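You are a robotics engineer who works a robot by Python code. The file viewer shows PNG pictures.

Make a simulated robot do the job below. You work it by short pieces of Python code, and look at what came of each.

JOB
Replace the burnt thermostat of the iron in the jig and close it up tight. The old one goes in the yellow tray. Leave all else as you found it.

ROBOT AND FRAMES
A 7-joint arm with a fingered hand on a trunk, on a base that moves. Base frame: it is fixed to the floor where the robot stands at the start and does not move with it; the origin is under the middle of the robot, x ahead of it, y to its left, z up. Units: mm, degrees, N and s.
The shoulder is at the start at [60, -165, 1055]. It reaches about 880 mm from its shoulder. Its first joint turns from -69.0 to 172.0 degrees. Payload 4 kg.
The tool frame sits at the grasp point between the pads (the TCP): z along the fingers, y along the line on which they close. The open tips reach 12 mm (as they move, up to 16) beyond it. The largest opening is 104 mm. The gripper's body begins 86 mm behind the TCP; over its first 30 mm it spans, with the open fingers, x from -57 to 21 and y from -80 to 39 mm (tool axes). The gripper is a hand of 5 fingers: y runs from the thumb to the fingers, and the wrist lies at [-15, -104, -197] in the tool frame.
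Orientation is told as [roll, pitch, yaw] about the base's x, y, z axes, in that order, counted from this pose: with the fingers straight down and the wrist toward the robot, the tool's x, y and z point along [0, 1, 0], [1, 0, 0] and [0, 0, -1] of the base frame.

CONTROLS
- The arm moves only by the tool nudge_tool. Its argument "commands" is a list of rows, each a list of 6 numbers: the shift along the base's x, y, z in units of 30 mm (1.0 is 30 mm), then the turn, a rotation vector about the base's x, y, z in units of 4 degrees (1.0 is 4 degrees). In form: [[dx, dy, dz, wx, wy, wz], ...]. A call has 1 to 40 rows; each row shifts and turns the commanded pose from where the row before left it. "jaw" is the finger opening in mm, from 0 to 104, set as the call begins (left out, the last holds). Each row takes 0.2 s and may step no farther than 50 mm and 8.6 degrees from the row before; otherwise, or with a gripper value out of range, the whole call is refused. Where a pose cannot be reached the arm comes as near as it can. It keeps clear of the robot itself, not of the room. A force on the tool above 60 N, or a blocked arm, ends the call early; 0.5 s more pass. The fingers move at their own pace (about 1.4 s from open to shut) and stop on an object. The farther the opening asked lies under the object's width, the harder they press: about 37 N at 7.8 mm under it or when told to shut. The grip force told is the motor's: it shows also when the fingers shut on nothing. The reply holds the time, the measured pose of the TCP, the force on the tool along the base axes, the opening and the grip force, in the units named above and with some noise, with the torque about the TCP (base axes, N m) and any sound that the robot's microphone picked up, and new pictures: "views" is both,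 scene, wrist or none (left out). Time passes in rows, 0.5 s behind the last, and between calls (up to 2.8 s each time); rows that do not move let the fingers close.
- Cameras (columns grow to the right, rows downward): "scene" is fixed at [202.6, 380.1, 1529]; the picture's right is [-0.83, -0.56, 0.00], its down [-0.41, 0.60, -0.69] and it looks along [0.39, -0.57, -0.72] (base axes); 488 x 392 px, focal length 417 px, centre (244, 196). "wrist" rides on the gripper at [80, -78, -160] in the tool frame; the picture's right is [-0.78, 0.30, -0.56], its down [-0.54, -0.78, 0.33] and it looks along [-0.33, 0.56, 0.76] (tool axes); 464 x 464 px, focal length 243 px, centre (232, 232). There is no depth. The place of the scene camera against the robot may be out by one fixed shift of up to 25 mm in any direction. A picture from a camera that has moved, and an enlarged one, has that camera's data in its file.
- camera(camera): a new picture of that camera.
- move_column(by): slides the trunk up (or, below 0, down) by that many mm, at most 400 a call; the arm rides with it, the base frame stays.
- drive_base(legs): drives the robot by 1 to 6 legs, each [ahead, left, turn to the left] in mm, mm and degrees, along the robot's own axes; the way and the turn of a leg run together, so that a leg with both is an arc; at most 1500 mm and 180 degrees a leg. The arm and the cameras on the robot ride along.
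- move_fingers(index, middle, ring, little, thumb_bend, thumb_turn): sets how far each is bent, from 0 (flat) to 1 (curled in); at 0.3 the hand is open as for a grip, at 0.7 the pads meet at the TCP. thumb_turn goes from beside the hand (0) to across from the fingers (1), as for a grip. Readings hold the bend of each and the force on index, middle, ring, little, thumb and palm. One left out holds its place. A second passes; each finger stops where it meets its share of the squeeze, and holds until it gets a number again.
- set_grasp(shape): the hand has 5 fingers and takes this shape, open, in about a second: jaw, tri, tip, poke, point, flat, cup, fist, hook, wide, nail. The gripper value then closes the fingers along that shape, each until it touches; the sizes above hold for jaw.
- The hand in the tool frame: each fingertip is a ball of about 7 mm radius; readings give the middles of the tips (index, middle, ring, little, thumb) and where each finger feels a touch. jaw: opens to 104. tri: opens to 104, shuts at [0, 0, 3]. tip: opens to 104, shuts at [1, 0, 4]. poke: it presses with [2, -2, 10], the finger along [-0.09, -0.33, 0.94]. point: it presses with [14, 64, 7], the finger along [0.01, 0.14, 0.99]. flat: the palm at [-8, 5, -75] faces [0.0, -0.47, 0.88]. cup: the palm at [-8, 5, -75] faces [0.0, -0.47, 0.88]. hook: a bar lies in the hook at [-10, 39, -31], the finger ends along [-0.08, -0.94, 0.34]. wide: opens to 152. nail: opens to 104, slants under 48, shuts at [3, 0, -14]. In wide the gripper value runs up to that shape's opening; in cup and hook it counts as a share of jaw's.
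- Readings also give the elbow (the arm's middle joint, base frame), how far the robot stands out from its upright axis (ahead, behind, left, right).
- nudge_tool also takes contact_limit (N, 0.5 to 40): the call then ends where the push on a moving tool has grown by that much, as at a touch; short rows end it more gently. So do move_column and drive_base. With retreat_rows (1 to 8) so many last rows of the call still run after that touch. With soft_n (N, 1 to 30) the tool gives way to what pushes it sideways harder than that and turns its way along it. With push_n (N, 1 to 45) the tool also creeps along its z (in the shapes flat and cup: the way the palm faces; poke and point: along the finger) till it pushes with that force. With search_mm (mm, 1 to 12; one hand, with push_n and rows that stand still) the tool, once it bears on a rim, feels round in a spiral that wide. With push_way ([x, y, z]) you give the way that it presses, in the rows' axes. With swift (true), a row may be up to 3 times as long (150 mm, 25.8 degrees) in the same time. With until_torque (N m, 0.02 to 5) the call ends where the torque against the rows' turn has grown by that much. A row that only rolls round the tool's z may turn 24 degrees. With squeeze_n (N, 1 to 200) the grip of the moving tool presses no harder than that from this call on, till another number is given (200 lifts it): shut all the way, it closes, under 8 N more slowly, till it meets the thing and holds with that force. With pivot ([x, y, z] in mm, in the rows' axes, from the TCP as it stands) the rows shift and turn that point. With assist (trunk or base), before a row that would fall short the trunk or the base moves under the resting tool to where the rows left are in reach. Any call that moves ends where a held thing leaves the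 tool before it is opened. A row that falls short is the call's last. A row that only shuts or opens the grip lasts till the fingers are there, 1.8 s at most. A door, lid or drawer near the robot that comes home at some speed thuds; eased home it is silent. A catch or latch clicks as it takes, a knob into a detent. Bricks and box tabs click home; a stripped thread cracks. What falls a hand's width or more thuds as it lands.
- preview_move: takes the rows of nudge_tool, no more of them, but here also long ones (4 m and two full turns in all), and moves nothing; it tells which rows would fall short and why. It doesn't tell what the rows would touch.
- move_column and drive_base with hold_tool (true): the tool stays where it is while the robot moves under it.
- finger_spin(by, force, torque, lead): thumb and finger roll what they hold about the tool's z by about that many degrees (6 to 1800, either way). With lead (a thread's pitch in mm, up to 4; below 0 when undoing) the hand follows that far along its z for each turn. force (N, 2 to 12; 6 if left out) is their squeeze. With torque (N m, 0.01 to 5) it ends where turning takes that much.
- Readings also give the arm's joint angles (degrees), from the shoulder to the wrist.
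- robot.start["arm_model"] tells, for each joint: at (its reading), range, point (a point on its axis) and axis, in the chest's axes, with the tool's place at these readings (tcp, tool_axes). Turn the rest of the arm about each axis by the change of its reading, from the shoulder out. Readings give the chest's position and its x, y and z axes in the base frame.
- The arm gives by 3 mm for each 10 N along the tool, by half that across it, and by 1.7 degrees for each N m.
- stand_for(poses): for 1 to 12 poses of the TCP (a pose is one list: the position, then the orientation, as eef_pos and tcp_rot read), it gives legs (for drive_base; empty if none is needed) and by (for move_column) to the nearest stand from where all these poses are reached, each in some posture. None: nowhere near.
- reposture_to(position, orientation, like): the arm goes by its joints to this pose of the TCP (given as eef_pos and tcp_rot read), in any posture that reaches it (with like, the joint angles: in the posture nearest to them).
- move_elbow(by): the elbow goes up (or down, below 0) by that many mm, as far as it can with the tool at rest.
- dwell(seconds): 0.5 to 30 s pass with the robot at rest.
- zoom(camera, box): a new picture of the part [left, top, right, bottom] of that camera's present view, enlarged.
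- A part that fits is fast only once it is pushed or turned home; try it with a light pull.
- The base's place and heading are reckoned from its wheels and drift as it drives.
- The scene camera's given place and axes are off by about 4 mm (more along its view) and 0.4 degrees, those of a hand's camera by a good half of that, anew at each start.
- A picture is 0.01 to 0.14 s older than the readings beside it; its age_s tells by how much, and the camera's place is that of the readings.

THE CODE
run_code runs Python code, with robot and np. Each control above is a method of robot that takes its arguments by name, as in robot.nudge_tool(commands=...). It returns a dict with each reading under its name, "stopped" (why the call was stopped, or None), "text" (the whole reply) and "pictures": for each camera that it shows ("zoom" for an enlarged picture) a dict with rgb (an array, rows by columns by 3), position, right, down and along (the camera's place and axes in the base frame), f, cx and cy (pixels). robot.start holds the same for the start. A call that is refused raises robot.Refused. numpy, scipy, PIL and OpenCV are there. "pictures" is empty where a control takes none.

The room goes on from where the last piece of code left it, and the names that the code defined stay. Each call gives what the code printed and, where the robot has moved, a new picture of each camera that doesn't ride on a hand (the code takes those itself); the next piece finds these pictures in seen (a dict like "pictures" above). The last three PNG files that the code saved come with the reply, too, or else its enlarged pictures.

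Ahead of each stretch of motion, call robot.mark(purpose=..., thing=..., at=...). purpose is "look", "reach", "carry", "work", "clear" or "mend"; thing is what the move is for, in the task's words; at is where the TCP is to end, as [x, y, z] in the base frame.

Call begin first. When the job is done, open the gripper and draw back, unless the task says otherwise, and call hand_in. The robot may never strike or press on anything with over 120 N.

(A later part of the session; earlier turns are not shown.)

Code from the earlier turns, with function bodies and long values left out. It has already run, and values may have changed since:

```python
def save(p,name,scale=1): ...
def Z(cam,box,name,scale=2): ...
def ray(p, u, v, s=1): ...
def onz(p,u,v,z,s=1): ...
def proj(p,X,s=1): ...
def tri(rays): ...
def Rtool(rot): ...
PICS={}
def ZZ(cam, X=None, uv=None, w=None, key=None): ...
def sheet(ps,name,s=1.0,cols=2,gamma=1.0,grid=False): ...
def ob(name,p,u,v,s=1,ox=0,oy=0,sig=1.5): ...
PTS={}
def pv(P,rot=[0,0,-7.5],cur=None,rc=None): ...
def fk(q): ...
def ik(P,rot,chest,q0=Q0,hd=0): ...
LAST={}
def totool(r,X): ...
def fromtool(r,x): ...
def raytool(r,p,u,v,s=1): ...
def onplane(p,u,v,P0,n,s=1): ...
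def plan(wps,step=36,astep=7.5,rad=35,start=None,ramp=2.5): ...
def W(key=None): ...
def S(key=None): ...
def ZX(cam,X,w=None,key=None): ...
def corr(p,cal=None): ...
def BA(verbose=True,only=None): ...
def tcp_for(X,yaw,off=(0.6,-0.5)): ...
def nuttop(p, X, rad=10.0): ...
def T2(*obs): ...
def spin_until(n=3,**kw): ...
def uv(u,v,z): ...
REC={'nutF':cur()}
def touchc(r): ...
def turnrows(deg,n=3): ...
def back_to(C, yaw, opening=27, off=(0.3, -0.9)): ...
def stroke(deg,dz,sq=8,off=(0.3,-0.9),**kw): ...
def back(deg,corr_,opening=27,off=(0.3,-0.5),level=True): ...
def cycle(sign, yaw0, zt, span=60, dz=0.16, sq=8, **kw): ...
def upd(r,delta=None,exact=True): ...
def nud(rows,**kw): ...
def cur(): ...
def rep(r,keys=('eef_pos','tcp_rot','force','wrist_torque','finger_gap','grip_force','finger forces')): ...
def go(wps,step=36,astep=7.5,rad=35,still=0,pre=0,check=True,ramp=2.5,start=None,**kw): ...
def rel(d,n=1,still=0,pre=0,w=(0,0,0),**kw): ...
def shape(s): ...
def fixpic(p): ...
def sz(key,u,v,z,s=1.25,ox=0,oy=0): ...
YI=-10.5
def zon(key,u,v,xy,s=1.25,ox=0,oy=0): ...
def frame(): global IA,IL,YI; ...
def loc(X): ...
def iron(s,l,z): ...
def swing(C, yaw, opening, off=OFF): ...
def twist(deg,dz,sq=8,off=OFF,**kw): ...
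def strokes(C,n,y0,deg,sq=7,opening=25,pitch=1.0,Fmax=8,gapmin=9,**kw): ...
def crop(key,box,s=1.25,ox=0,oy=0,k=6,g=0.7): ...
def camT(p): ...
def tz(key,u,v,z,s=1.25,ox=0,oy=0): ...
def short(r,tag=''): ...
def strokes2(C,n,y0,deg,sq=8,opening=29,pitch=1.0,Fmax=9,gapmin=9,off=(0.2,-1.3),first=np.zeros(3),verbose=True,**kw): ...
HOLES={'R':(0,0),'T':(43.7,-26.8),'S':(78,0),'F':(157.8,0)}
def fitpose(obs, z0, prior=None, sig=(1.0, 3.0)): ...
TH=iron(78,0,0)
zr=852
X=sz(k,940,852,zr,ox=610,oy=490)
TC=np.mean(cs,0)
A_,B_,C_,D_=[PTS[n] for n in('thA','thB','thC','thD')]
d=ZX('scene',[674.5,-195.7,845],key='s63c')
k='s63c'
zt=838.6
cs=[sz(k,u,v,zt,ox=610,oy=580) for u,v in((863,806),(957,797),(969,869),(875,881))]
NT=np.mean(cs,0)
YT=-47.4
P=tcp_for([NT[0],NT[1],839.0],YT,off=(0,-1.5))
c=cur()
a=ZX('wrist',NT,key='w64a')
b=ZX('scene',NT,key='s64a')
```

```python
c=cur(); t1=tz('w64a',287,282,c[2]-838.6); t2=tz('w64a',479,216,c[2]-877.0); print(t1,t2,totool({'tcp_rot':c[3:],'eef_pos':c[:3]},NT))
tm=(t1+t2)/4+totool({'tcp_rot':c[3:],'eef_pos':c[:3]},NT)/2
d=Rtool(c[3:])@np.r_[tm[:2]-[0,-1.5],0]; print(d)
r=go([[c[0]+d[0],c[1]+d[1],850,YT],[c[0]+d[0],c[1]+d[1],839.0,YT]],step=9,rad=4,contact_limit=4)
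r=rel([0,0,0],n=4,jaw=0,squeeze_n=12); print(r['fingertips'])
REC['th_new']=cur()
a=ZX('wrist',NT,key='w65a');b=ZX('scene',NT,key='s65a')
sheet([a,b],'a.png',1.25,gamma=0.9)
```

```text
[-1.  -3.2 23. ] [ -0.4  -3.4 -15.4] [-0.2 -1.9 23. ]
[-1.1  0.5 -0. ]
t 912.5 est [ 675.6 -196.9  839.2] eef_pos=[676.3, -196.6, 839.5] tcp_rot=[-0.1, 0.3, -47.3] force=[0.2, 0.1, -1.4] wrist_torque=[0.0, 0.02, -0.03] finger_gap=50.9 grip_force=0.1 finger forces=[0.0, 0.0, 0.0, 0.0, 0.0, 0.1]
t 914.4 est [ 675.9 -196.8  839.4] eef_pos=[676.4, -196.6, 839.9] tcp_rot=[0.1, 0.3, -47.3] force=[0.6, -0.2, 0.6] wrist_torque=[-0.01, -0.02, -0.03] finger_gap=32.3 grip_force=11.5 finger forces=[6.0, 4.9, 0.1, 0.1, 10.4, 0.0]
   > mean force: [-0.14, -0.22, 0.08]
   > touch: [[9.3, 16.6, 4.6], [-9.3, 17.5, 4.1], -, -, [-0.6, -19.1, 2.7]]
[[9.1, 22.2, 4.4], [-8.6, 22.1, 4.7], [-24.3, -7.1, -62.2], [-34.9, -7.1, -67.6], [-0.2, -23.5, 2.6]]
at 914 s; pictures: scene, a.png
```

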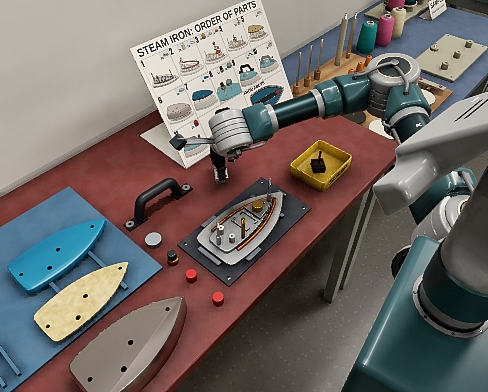

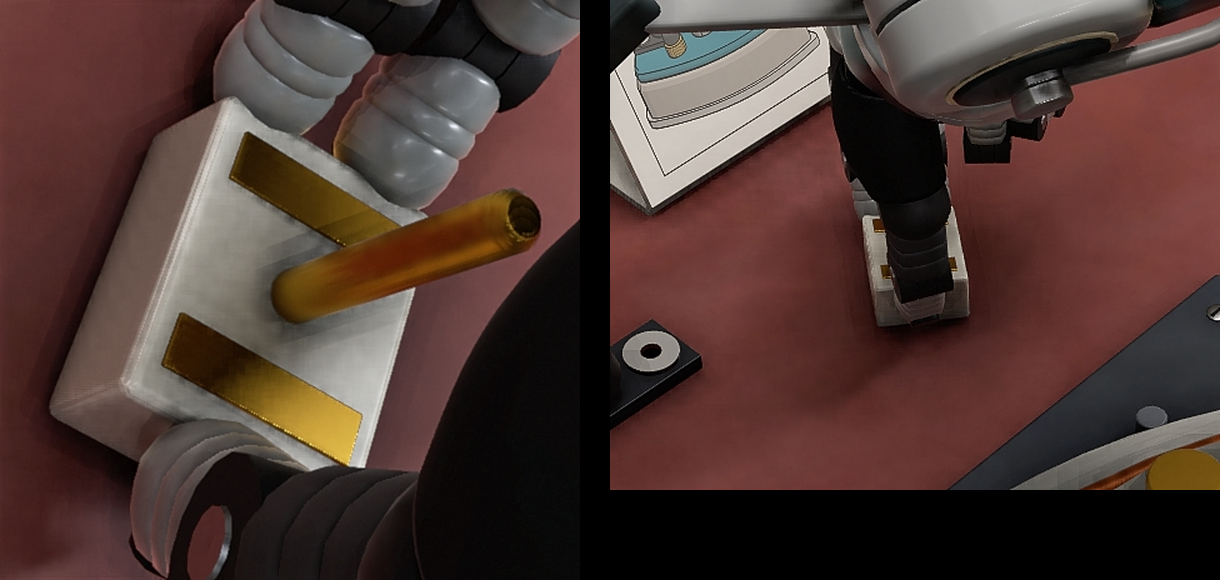

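```python
k='s63b'
studR=sz(k,102,833,915.5,oy=580); 
print('socket',[loc(sz(k,u,v,850.8,oy=580)) for u,v in((205,820),(323,897),(405,821),(288,746))])
P=tcp_for(iron(78,0,875),YI,off=(-0.3,-1.2))
robot.mark(purpose='carry',thing='new thermostat into the socket',at=[float(P[0]),float(P[1]),864])
c=cur()
r=go([[c[0],c[1],950,-44],[P[0],P[1],950,YI-1],[P[0],P[1],910,YI],[*P,YI]],rad=[35,22,5],step=28,ramp=3.5,still=1)
a=ZX('wrist',TH+[0,0,868],key='w66a');b=ZX('scene',TH+[0,0,865],key='s66a',w=50)
sheet([a],'a.png',2.2,gamma=0.9);sheet([b],'b.png',2.5,gamma=0.9)
```

```text
socket [array([ 59.9,  22. , 850.8]), array([ 61.3, -21.4, 850.8]), array([ 97.4, -20.4, 850.8]), array([ 96.4,  23.3, 850.8])]
t 917.8 est [540.9 -95.5 875.2] eef_pos=[540.9, -94.8, 875.5] tcp_rot=[0.0, -0.4, -8.2] force=[1.1, 0.2, -0.6] wrist_torque=[0.04, -0.01, 0.02] finger_gap=32.3 grip_force=12.0 finger forces=[5.5, 4.8, 0.1, 0.0, 10.4, 0.0]
   > touch: [[9.0, 17.2, 3.7], [-9.1, 16.8, 2.8], -, -, [0.1, -18.0, 3.3]]
at 918 s; pictures: scene, a.png, b.png
```

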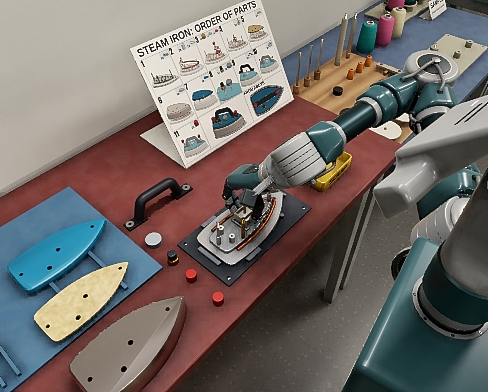

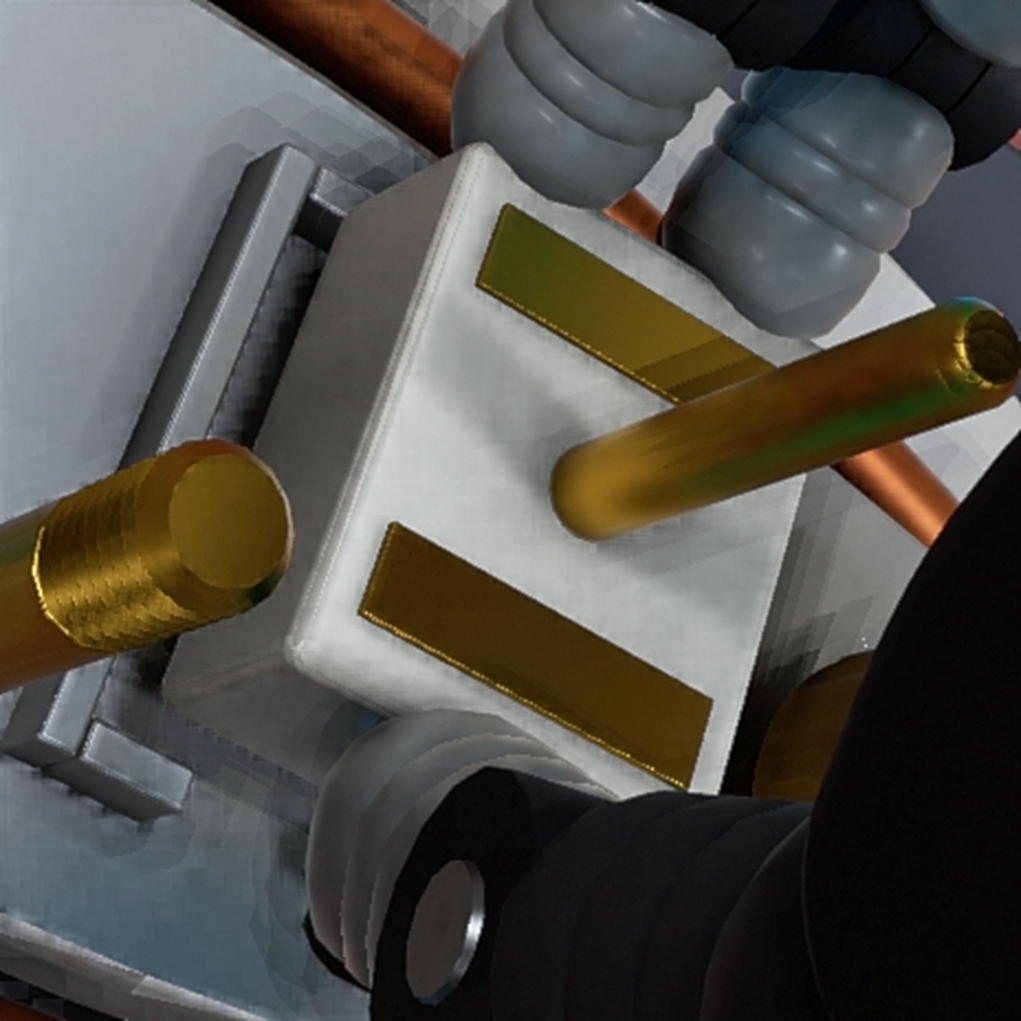

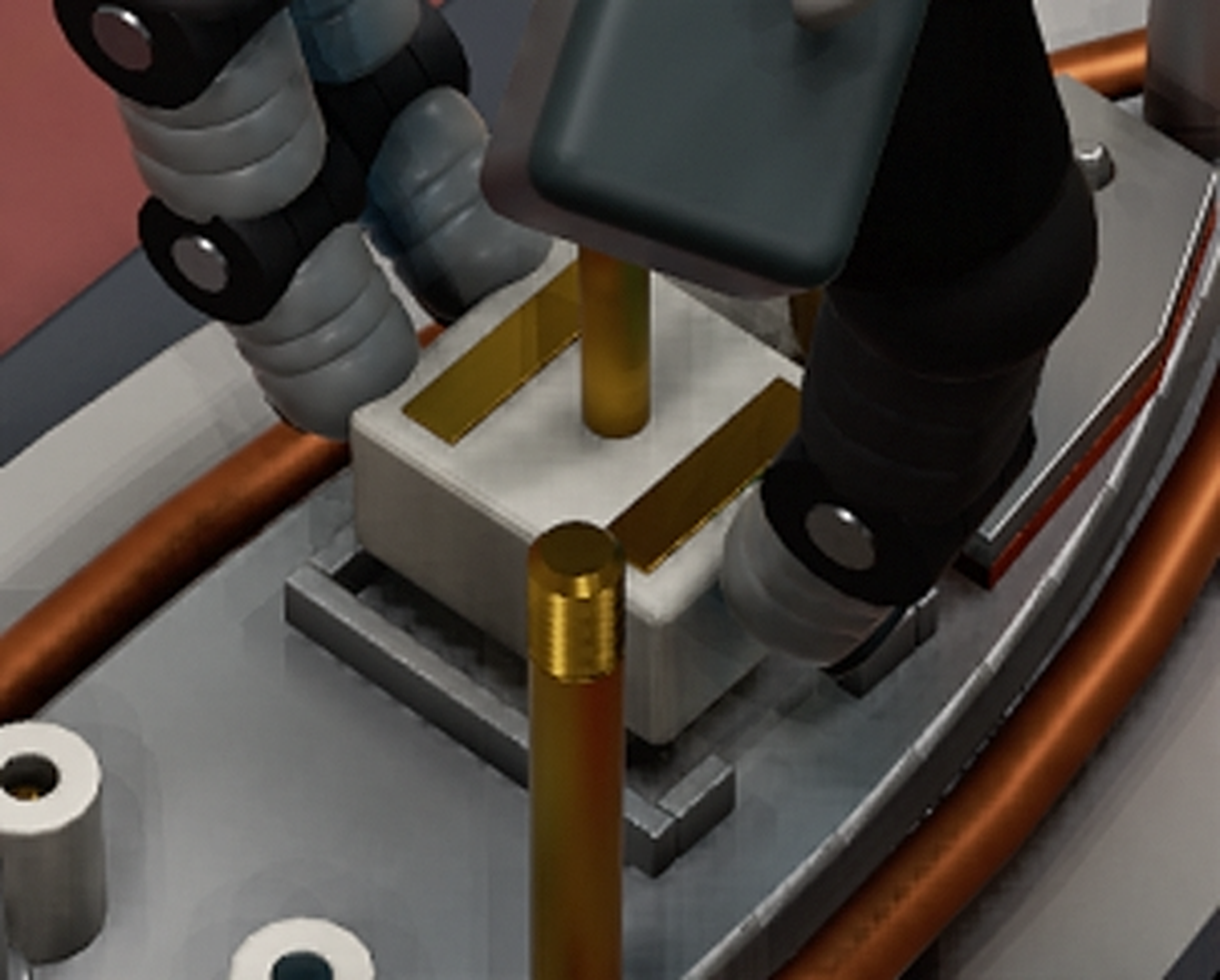

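```python
c=cur(); zt=c[2]-0.8
print('scene spindle base',loc(sz('s66a',616,412,zt,2.5)),'old',loc(sz('s59b',611,495,864,2.5)))
print('scene block corners',loc(sz('s66a',351,415,zt,2.5)),loc(sz('s66a',657,618,zt,2.5)))
print('scene socket inner',loc(sz('s66a',330,575,852,2.5)),loc(sz('s66a',657,802,852,2.5)))
print('wrist spindle',loc(sz('w66a',592,494,zt,2.2)),loc(sz('w66a',990,345,zt+38.4,2.2)),'tube',loc(sz('w66a',229,520,907.1,2.2)))
print('wrist block',loc(sz('w66a',478,143,zt,2.2)),loc(sz('w66a',290,660,zt,2.2)),'socket inner',loc(sz('w66a',308,193,852,2.2)),loc(sz('w66a',96,718,852,2.2)))
print('edge dir',loc(sz('w66a',478,286,zt,2.2)),loc(sz('w66a',680,403,zt,2.2)),loc(sz('w66a',361,611,zt,2.2)),loc(sz('w66a',686,789,zt,2.2)))
```

```text
scene spindle base [ 78.7   0.2 874.4] old [ 78.2   0.1 864. ]
scene block corners [ 63.4  16.8 874.4] [ 63.9 -17.6 874.4]
scene socket inner [ 62.8  19.3 852. ] [ 62.8 -18.7 852. ]
wrist spindle [ 79.6   0.8 874.4] [ 78.4   0.5 912.8] tube [ 45.6 -25.5 907.1]
wrist block [ 64.4  17.2 874.4] [ 64.9 -17.4 874.4] socket inner [ 63.7  20.1 852. ] [ 64. -18. 852.]
edge dir [ 67.7   8.7 874.4] [ 83.4   9.2 874.4] [ 67.9 -12.9 874.4] [ 91.7 -12.5 874.4]
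at 918 s; pictures: none, as the robot has not moved
```

```python
d=IL*0.4
rows=[np.r_[d/30+[0,0,-1.5/30],0,0,-0.7/4]]+[[0,0,-1.6/30,0,0,0]]*8
r=rep(nud(rows,contact_limit=3.5))
a=ZX('wrist',TH+[0,0,864],key='w67a');b=ZX('scene',TH+[0,0,865],key='s67a',w=50)
sheet([a],'a.png',2.2,gamma=0.9);sheet([b],'b.png',2.5,gamma=0.9)
```

```text
t 919.1 est [542.3 -94.5 872.7] eef_pos=[542.3, -94.5, 872.7] tcp_rot=[0.1, -0.2, -8.7] force=[0.3, 0.1, 1.6] wrist_torque=[0.01, 0.0, 0.0] finger_gap=31.2 grip_force=11.8 finger forces=[5.4, 4.8, 0.1, 0.1, 10.6, 0.0]
   > touch: [[9.9, 16.3, 4.2], [-9.4, 17.3, 3.0], -, -, [0.3, -18.8, 2.5]]
   > stopped in row 4: the force on the tool changed by as much as was asked; the commanded pose now lies on the row's line, as far along as the tool got
at 919 s; pictures: scene, a.png, b.png
```

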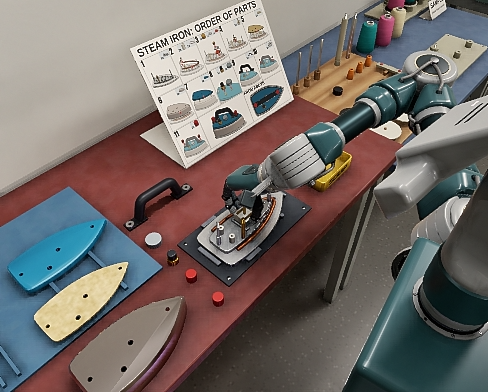

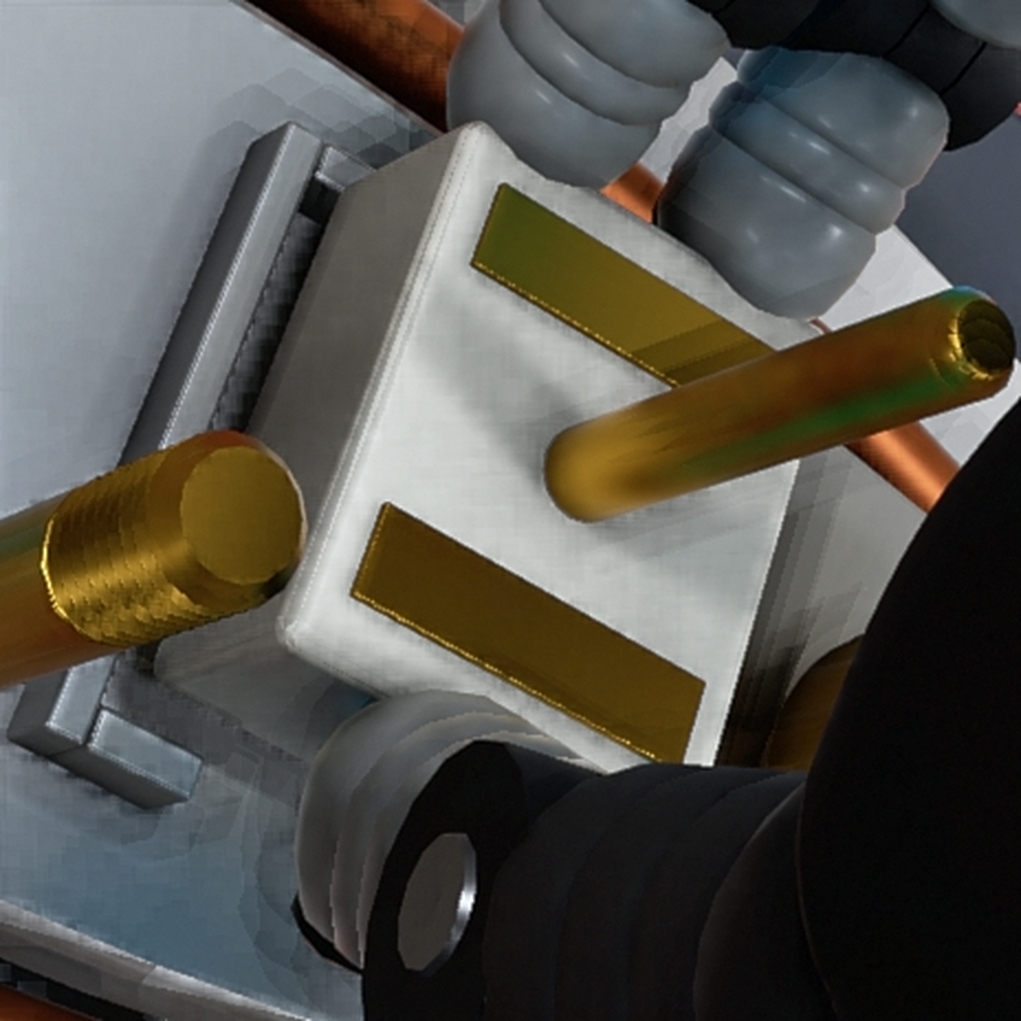

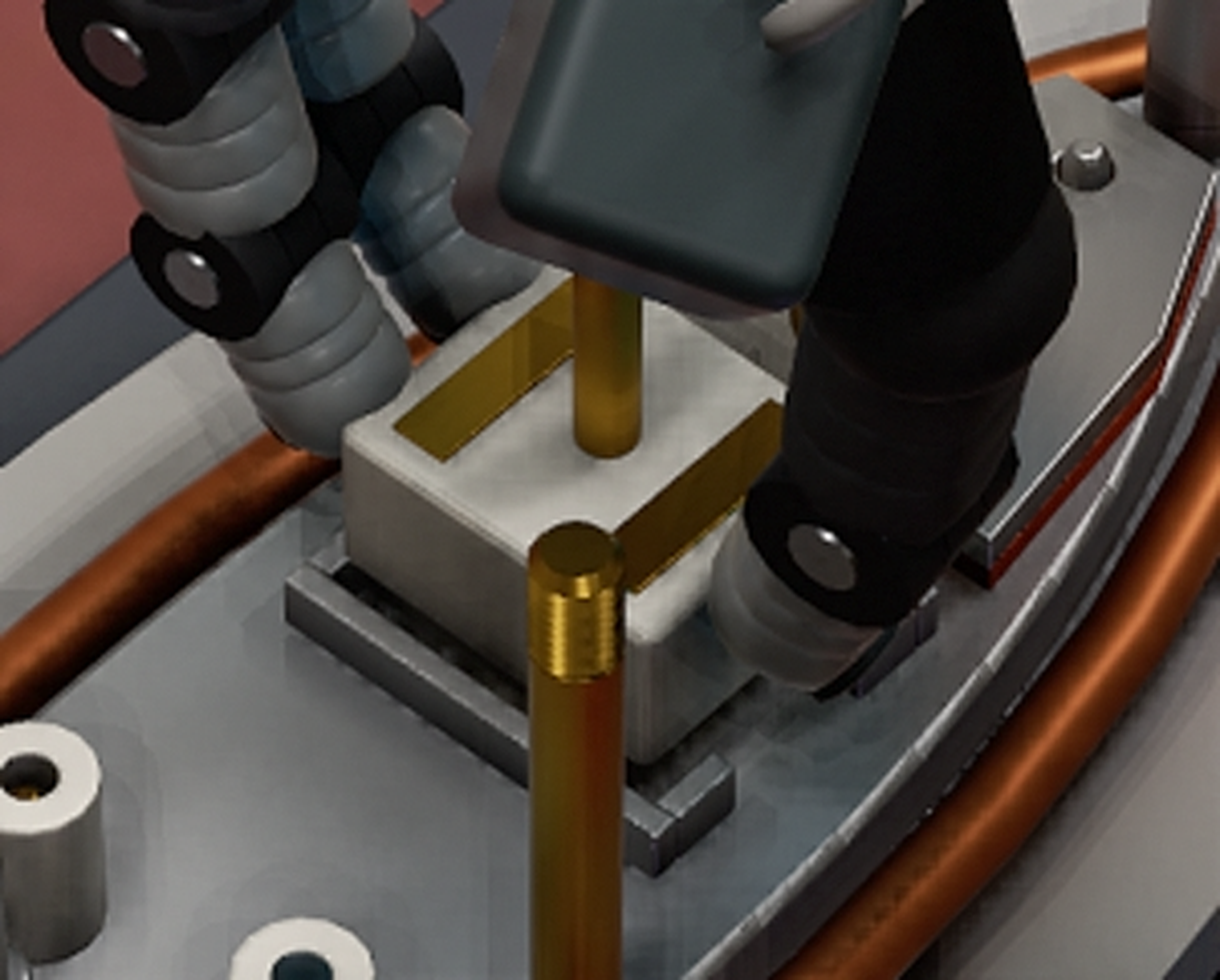

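```python
import inspect
print(cur())
print(REC)
print(TH,IA,IL,YI)
```

```text
[542.3 -94.5 872.7   0.1  -0.2  -8.7]
{'nutF': array([484.2,  76.1, 837.3,  -0.1,  -0.1,  -7.5]), 'nutR': array([ 553.6,   66.3,  834.9,    0.2,    0. , -175. ]), 'handle_iron': array([542.1, -95.5, 952.4,   0. ,   0. , -10. ]), 'handle': array([737.4, -42.7, 876. ,   0. ,   0. , -10.2]), 'btn_iron': array([ 516.3,  -59.3,  907.8,   -0.2,    0. , -125.2]), 'dial_iron': array([538. , -96. , 908.1,   0.2,  -0.2, -14.2]), 'dial': array([677.1,  42.5, 832.3,   0.1,   0. , -14.3]), 'btn': array([613.9,  52. , 832.4,   0.1,  -0.2,  -9.5]), 'cover_iron': array([541.1, -93.2, 892.5,   0.2,   0.3,  -7.9]), 'cover': array([809.7, 177.4, 847.4,   0.2,   0. ,  -7.9]), 'shell_iron': array([540.5, -95. , 876.1,  -0.1,   0.2,  -7.5]), 'shell': array([543.2, 235.3, 859.6,   0.1,   0. ,  -7.1]), 'th_iron': array([542.1, -97.9, 863.2,  -0.1,  -0.1,  -7.7]), 'th_new': array([ 675.9, -196.8,  839.4,    0.1,    0.3,  -47.3])}
[539.8 -96.1   0. ] [-0.1 -1.   0. ] [ 1.  -0.1  0. ] -7.837229948279336
at 919 s; pictures: none, as the robot has not moved
```

```python
a=ZX('scene',TH+[0,0,865],w=80,key='s68a'); b=ZX('wrist',TH+[0,0,862],w=130,key='w68a')
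sheet([a,b],'a.png',1.8)
sheet([S('s68'),W('w68')],'b.png',1.6)
```

```text
at 919 s; pictures: a.png, b.png
```

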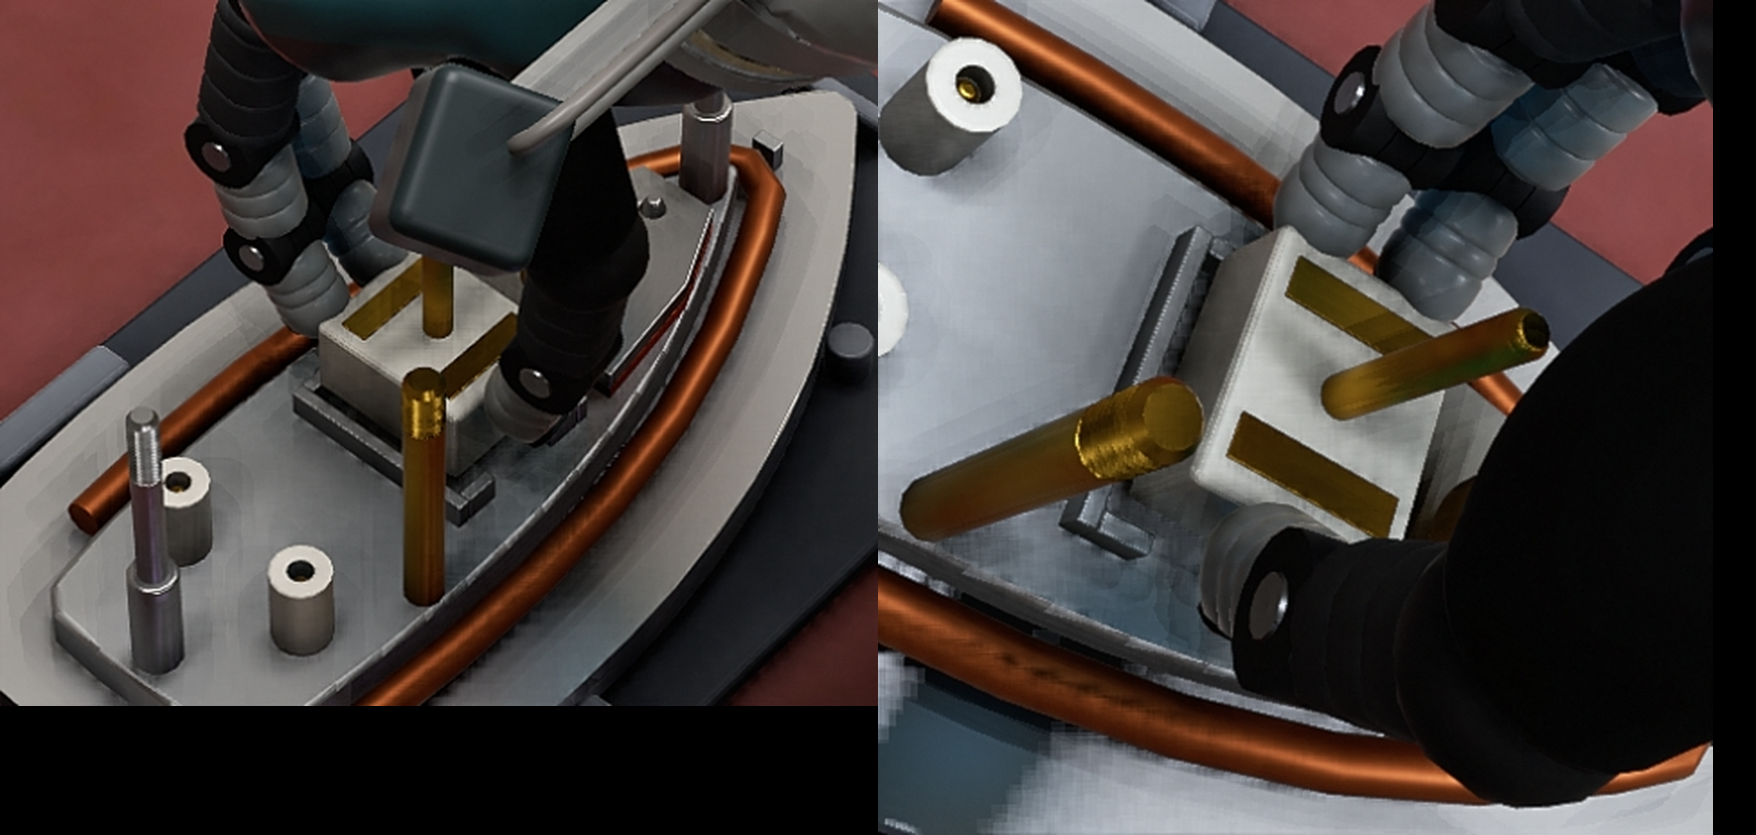

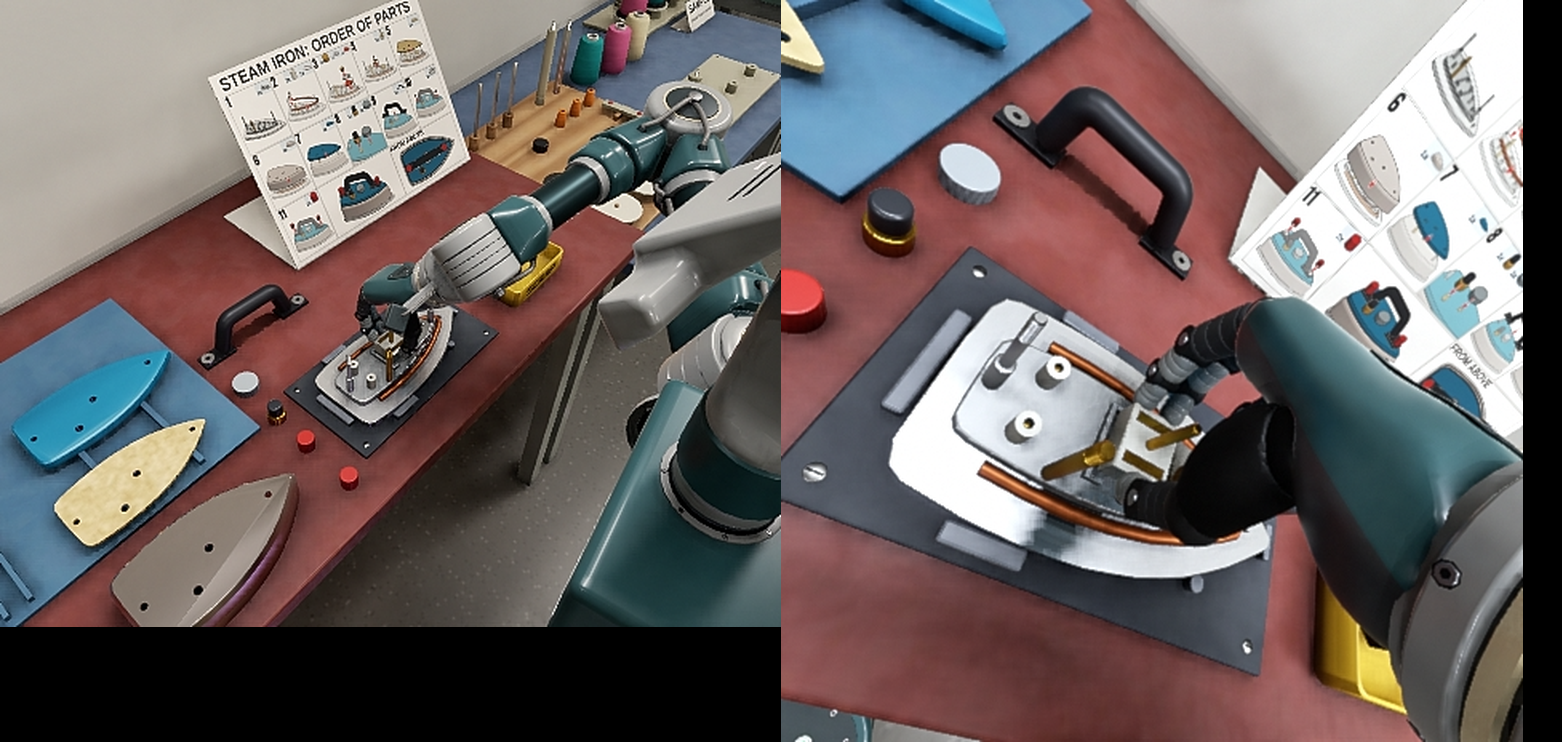

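```python
a=ZX('scene',TH+[-6,8,858],w=40,key='s68b'); b=ZX('wrist',TH+[0,10,858],w=78,key='w68b')
save(a,'a.png',2.5) if False else None
sheet([a],'a.png',2.5,gamma=0.7); sheet([b],'b.png',2.5,gamma=0.7)
print([k for k in PICS if k[1:3] in('63','64','65','66','67','62','61','60')])
```

```text
['w60a', 's60a', 'w61a', 's61a', 'w62a', 's62a', 'w63a', 's63a', 's63b', 's63c', 'w64a', 's64a', 'w65a', 's65a', 'w66a', 's66a', 'w67a', 's67a']
at 919 s; pictures: a.png, b.png
```

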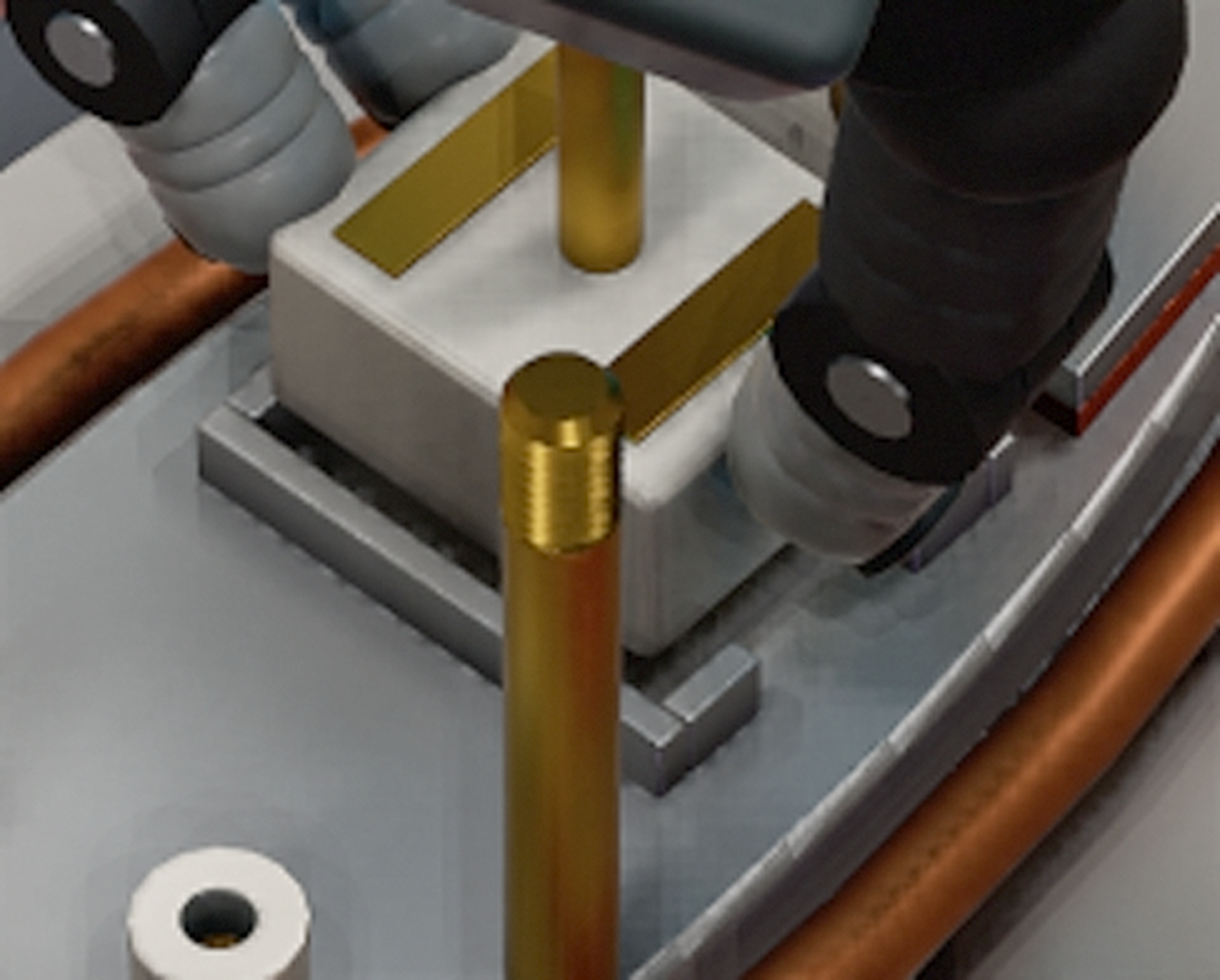

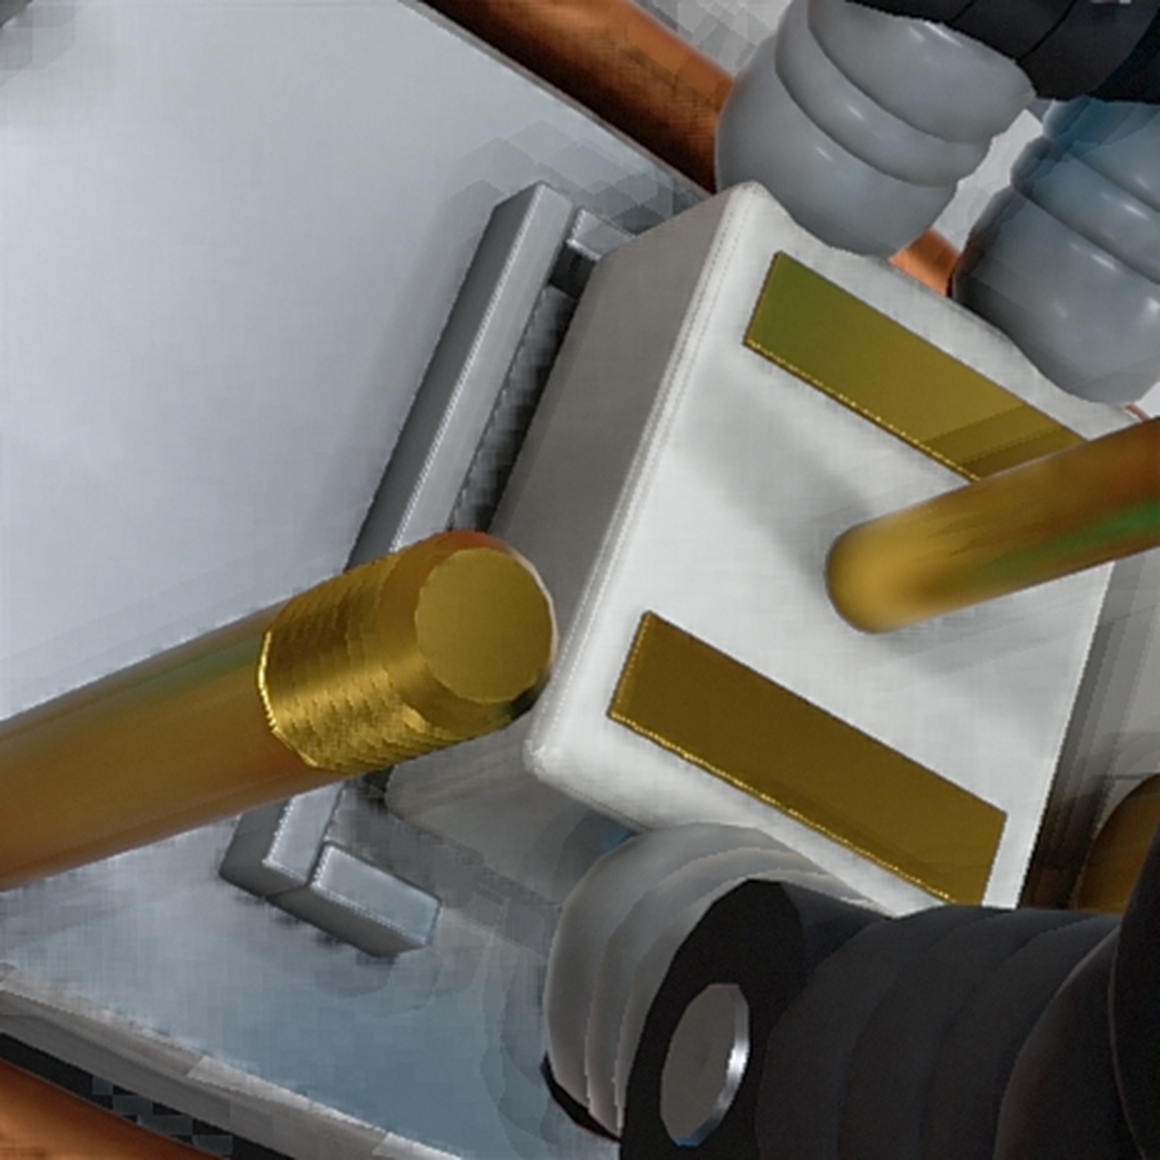

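```python
def tri2(k1,u1,v1,s1,k2,u2,v2,s2):
    o1,d1=ray(corr(PICS[k1]),u1,v1,s1); o2,d2=ray(corr(PICS[k2]),u2,v2,s2)
    A=np.c_[d1,-d2]; t=np.linalg.lstsq(A,o2-o1,rcond=None)[0]
    a=o1+t[0]*d1;b=o2+t[1]*d2; return (a+b)/2,np.linalg.norm(a-b)
for n,w_,s_ in [('wall outer near-rear top',(266,860),(660,742)),('wall outer far-rear top',(540,182),(200,428)),('near bracket inner-front top',(440,900),(738,645)),('strip far, rear-far',(780,252),(334,233)),('strip far rear-near',(745,342),(396,277)),('strip near rear near',(610,714),(636,441)),('strip near front far',(1005,815),(808,200))]:
    X,e=tri2('w68b',*w_,2.5,'s68b',*s_,2.5); print(n,loc(X),round(e,2))
for z in (849,850,851,852):
    print(z,'wrist inner near',loc(sz('w68b',328,845,z,2.5)),'inner far',loc(sz('w68b',566,243,z,2.5)),'blk near',loc(sz('w68b',383,812,z,2.5)),'blk far',loc(sz('w68b',603,250,z,2.5)))
    print(z,'scene inner near',loc(sz('s68b',662,703,z,2.5)),'inner far',loc(sz('s68b',255,418,z,2.5)),'blk near',loc(sz('s68b',642,662,z,2.5)),'blk far',loc(sz('s68b',272,398,z,2.5)))
```

```text
wall outer near-rear top [ 58.8 -21.8 854. ] 0.43
wall outer far-rear top [ 58.3  20.4 854.4] 0.53
near bracket inner-front top [ 69.9 -18.8 851.8] 0.81
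strip far, rear-far [ 65.8  14.2 873.2] 0.4
strip far rear-near [ 65.8   8.5 872.9] 0.43
strip near rear near [ 66.4 -12.8 871.7] 0.4
strip near front far [ 91.9  -5.9 869.3] 0.55
849 wrist inner near [ 63.5 -17.8 849. ] inner far [ 63.3  21.  849. ] blk near [ 65.7 -14.8 849. ] blk far [ 65.7  21.9 849. ]
849 scene inner near [ 64.7 -17.1 849. ] inner far [ 64.8  21.1 849. ] blk near [ 66.4 -13.6 849. ] blk far [ 67.   21.4 849. ]
850 wrist inner near [ 63.1 -18.1 850. ] inner far [ 62.9  20.5 850. ] blk near [ 65.4 -15.1 850. ] blk far [ 65.3  21.4 850. ]
850 scene inner near [ 64.  -17.6 850. ] inner far [ 64.2  20.5 850. ] blk near [ 65.8 -14.2 850. ] blk far [ 66.4  20.8 850. ]
851 wrist inner near [ 62.7 -18.4 851. ] inner far [ 62.6  20.  851. ] blk near [ 65.  -15.5 851. ] blk far [ 64.9  20.8 851. ]
851 scene inner near [ 63.4 -18.1 851. ] inner far [ 63.6  19.9 851. ] blk near [ 65.2 -14.7 851. ] blk far [ 65.7  20.2 851. ]
852 wrist inner near [ 62.3 -18.8 852. ] inner far [ 62.2  19.4 852. ] blk near [ 64.6 -15.8 852. ] blk far [ 64.5  20.3 852. ]
852 scene inner near [ 62.8 -18.7 852. ] inner far [ 63.   19.3 852. ] blk near [ 64.6 -15.3 852. ] blk far [ 65.1  19.7 852. ]
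at 919 s; pictures: none, as the robot has not moved
```

```python
robot.mark(purpose='carry',thing='new thermostat',at=[540.3,-92.9,865])
d=-1.4*IA-2.2*IL+[0,0,0.6]
rows=[np.r_[d/30/2,0,0,0]]*2+[[0,0,0,0,0,0]]+[[0,0,-2.0/30,0,0,0]]*4
r=rep(nud(rows,contact_limit=3.5))
a=ZX('scene',TH+[0,0,865],w=50,key='s69a'); b=ZX('wrist',TH+[0,10,858],w=78,key='w69a')
sheet([a,b],'a.png',1.8,gamma=0.7)
```

```text
t 921.4 est [539.  -95.1 866.9] eef_pos=[539.0, -95.1, 866.9] tcp_rot=[0.1, -0.2, -8.7] force=[0.0, -0.1, -0.3] wrist_torque=[-0.01, -0.03, -0.02] finger_gap=30.7 grip_force=12.2 finger forces=[5.7, 4.9, 0.1, 0.1, 10.5, 0.0]
   > touch: [[9.1, 16.7, 3.1], [-9.0, 16.9, 4.5], -, -, [0.0, -18.6, 3.0]]
   > stopped in row 7: the force on the tool changed by as much as was asked; the commanded pose now lies on the row's line, as far along as the tool got
at 921 s; pictures: scene, a.png
```

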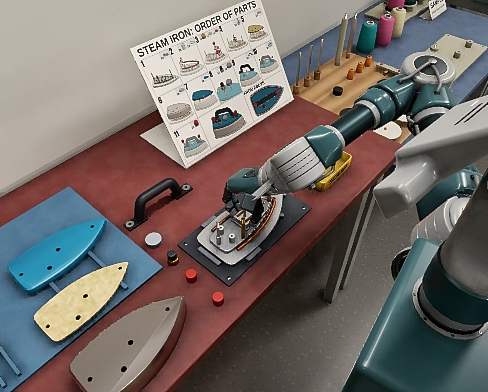

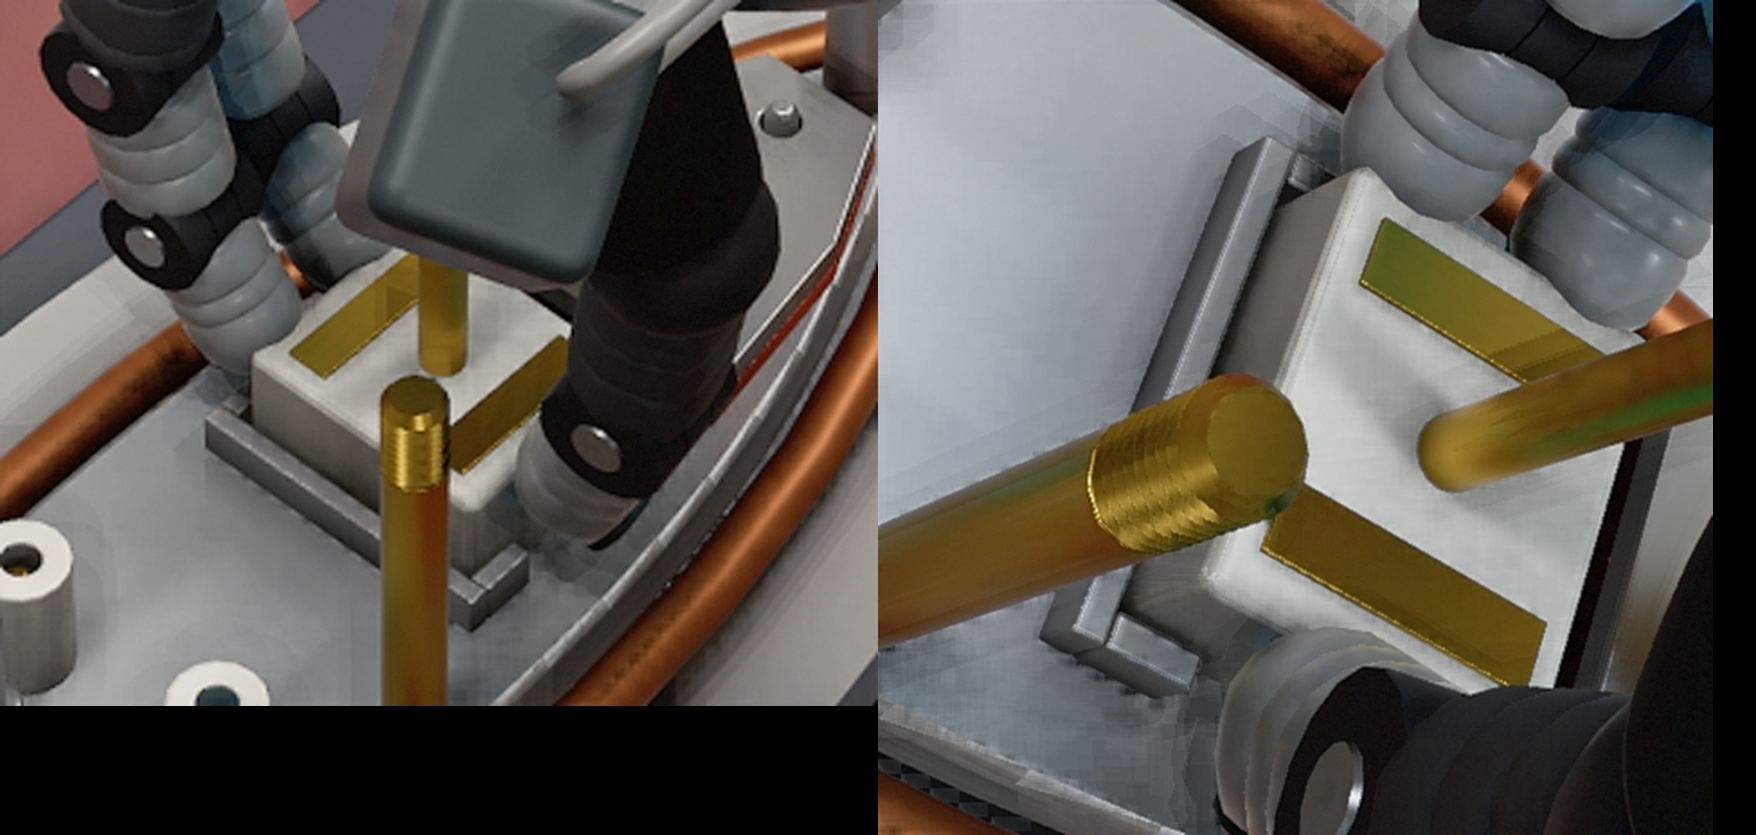

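```python
a=ZX('scene',[686,216,840],w=125,key='s70a')
sheet([a],'a.png',3.0)
print(HOLES)
print(LAST['r']['text'])
```

```text
{'R': (0, 0), 'T': (43.7, -26.8), 'S': (78, 0), 'F': (157.8, 0)}
time: 921.4
eef_pos: [539.0, -95.1, 866.9]
tcp_rot: [0.1, -0.2, -8.7]
force: [0.0, -0.1, -0.3]
wrist_torque: [-0.01, -0.03, -0.02]
finger_gap: 30.7
grip_force: 12.2
shape: tri
bend: [0.59, 0.59, 1.0, 1.0, 0.58, 1.0]
finger forces: [5.7, 4.9, 0.1, 0.1, 10.5, 0.0]
fingertips: [[8.9, 22.3, 3.4], [-8.6, 22.4, 4.3], [-25.5, -4.3, -64.9], [-37.2, -4.6, -71.3], [0.1, -24.4, 2.3]]
touch: [[9.1, 16.7, 3.1], [-9.0, 16.9, 4.5], -, -, [0.0, -18.6, 3.0]]
joint angles: [107.9, 64.5, -106.2, 140.6, -122.7, 81.5, -91.6]
elbow: [328.8, -390.8, 1097.6]
joints allow a turn about the tool's z of: [290.0, -50.0]
trunk travel left (down, up): [-546.0, 364.0]
robot x, y, heading: [107.1, 73.2, -0.1]
stands out: [487.0, 240.0, 240.0, 533.0]
chest position: [112.6, 67.7, 1050.5]
chest axes: [[1.0, 0.0022, -0.0018], [-0.0022, 1.0, 0.003], [0.0018, -0.003, 1.0]]
stopped in row 7: the force on the tool changed by as much as was asked; the commanded pose now lies on the row's line, as far along as the tool got
at 921 s; pictures: a.png
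```

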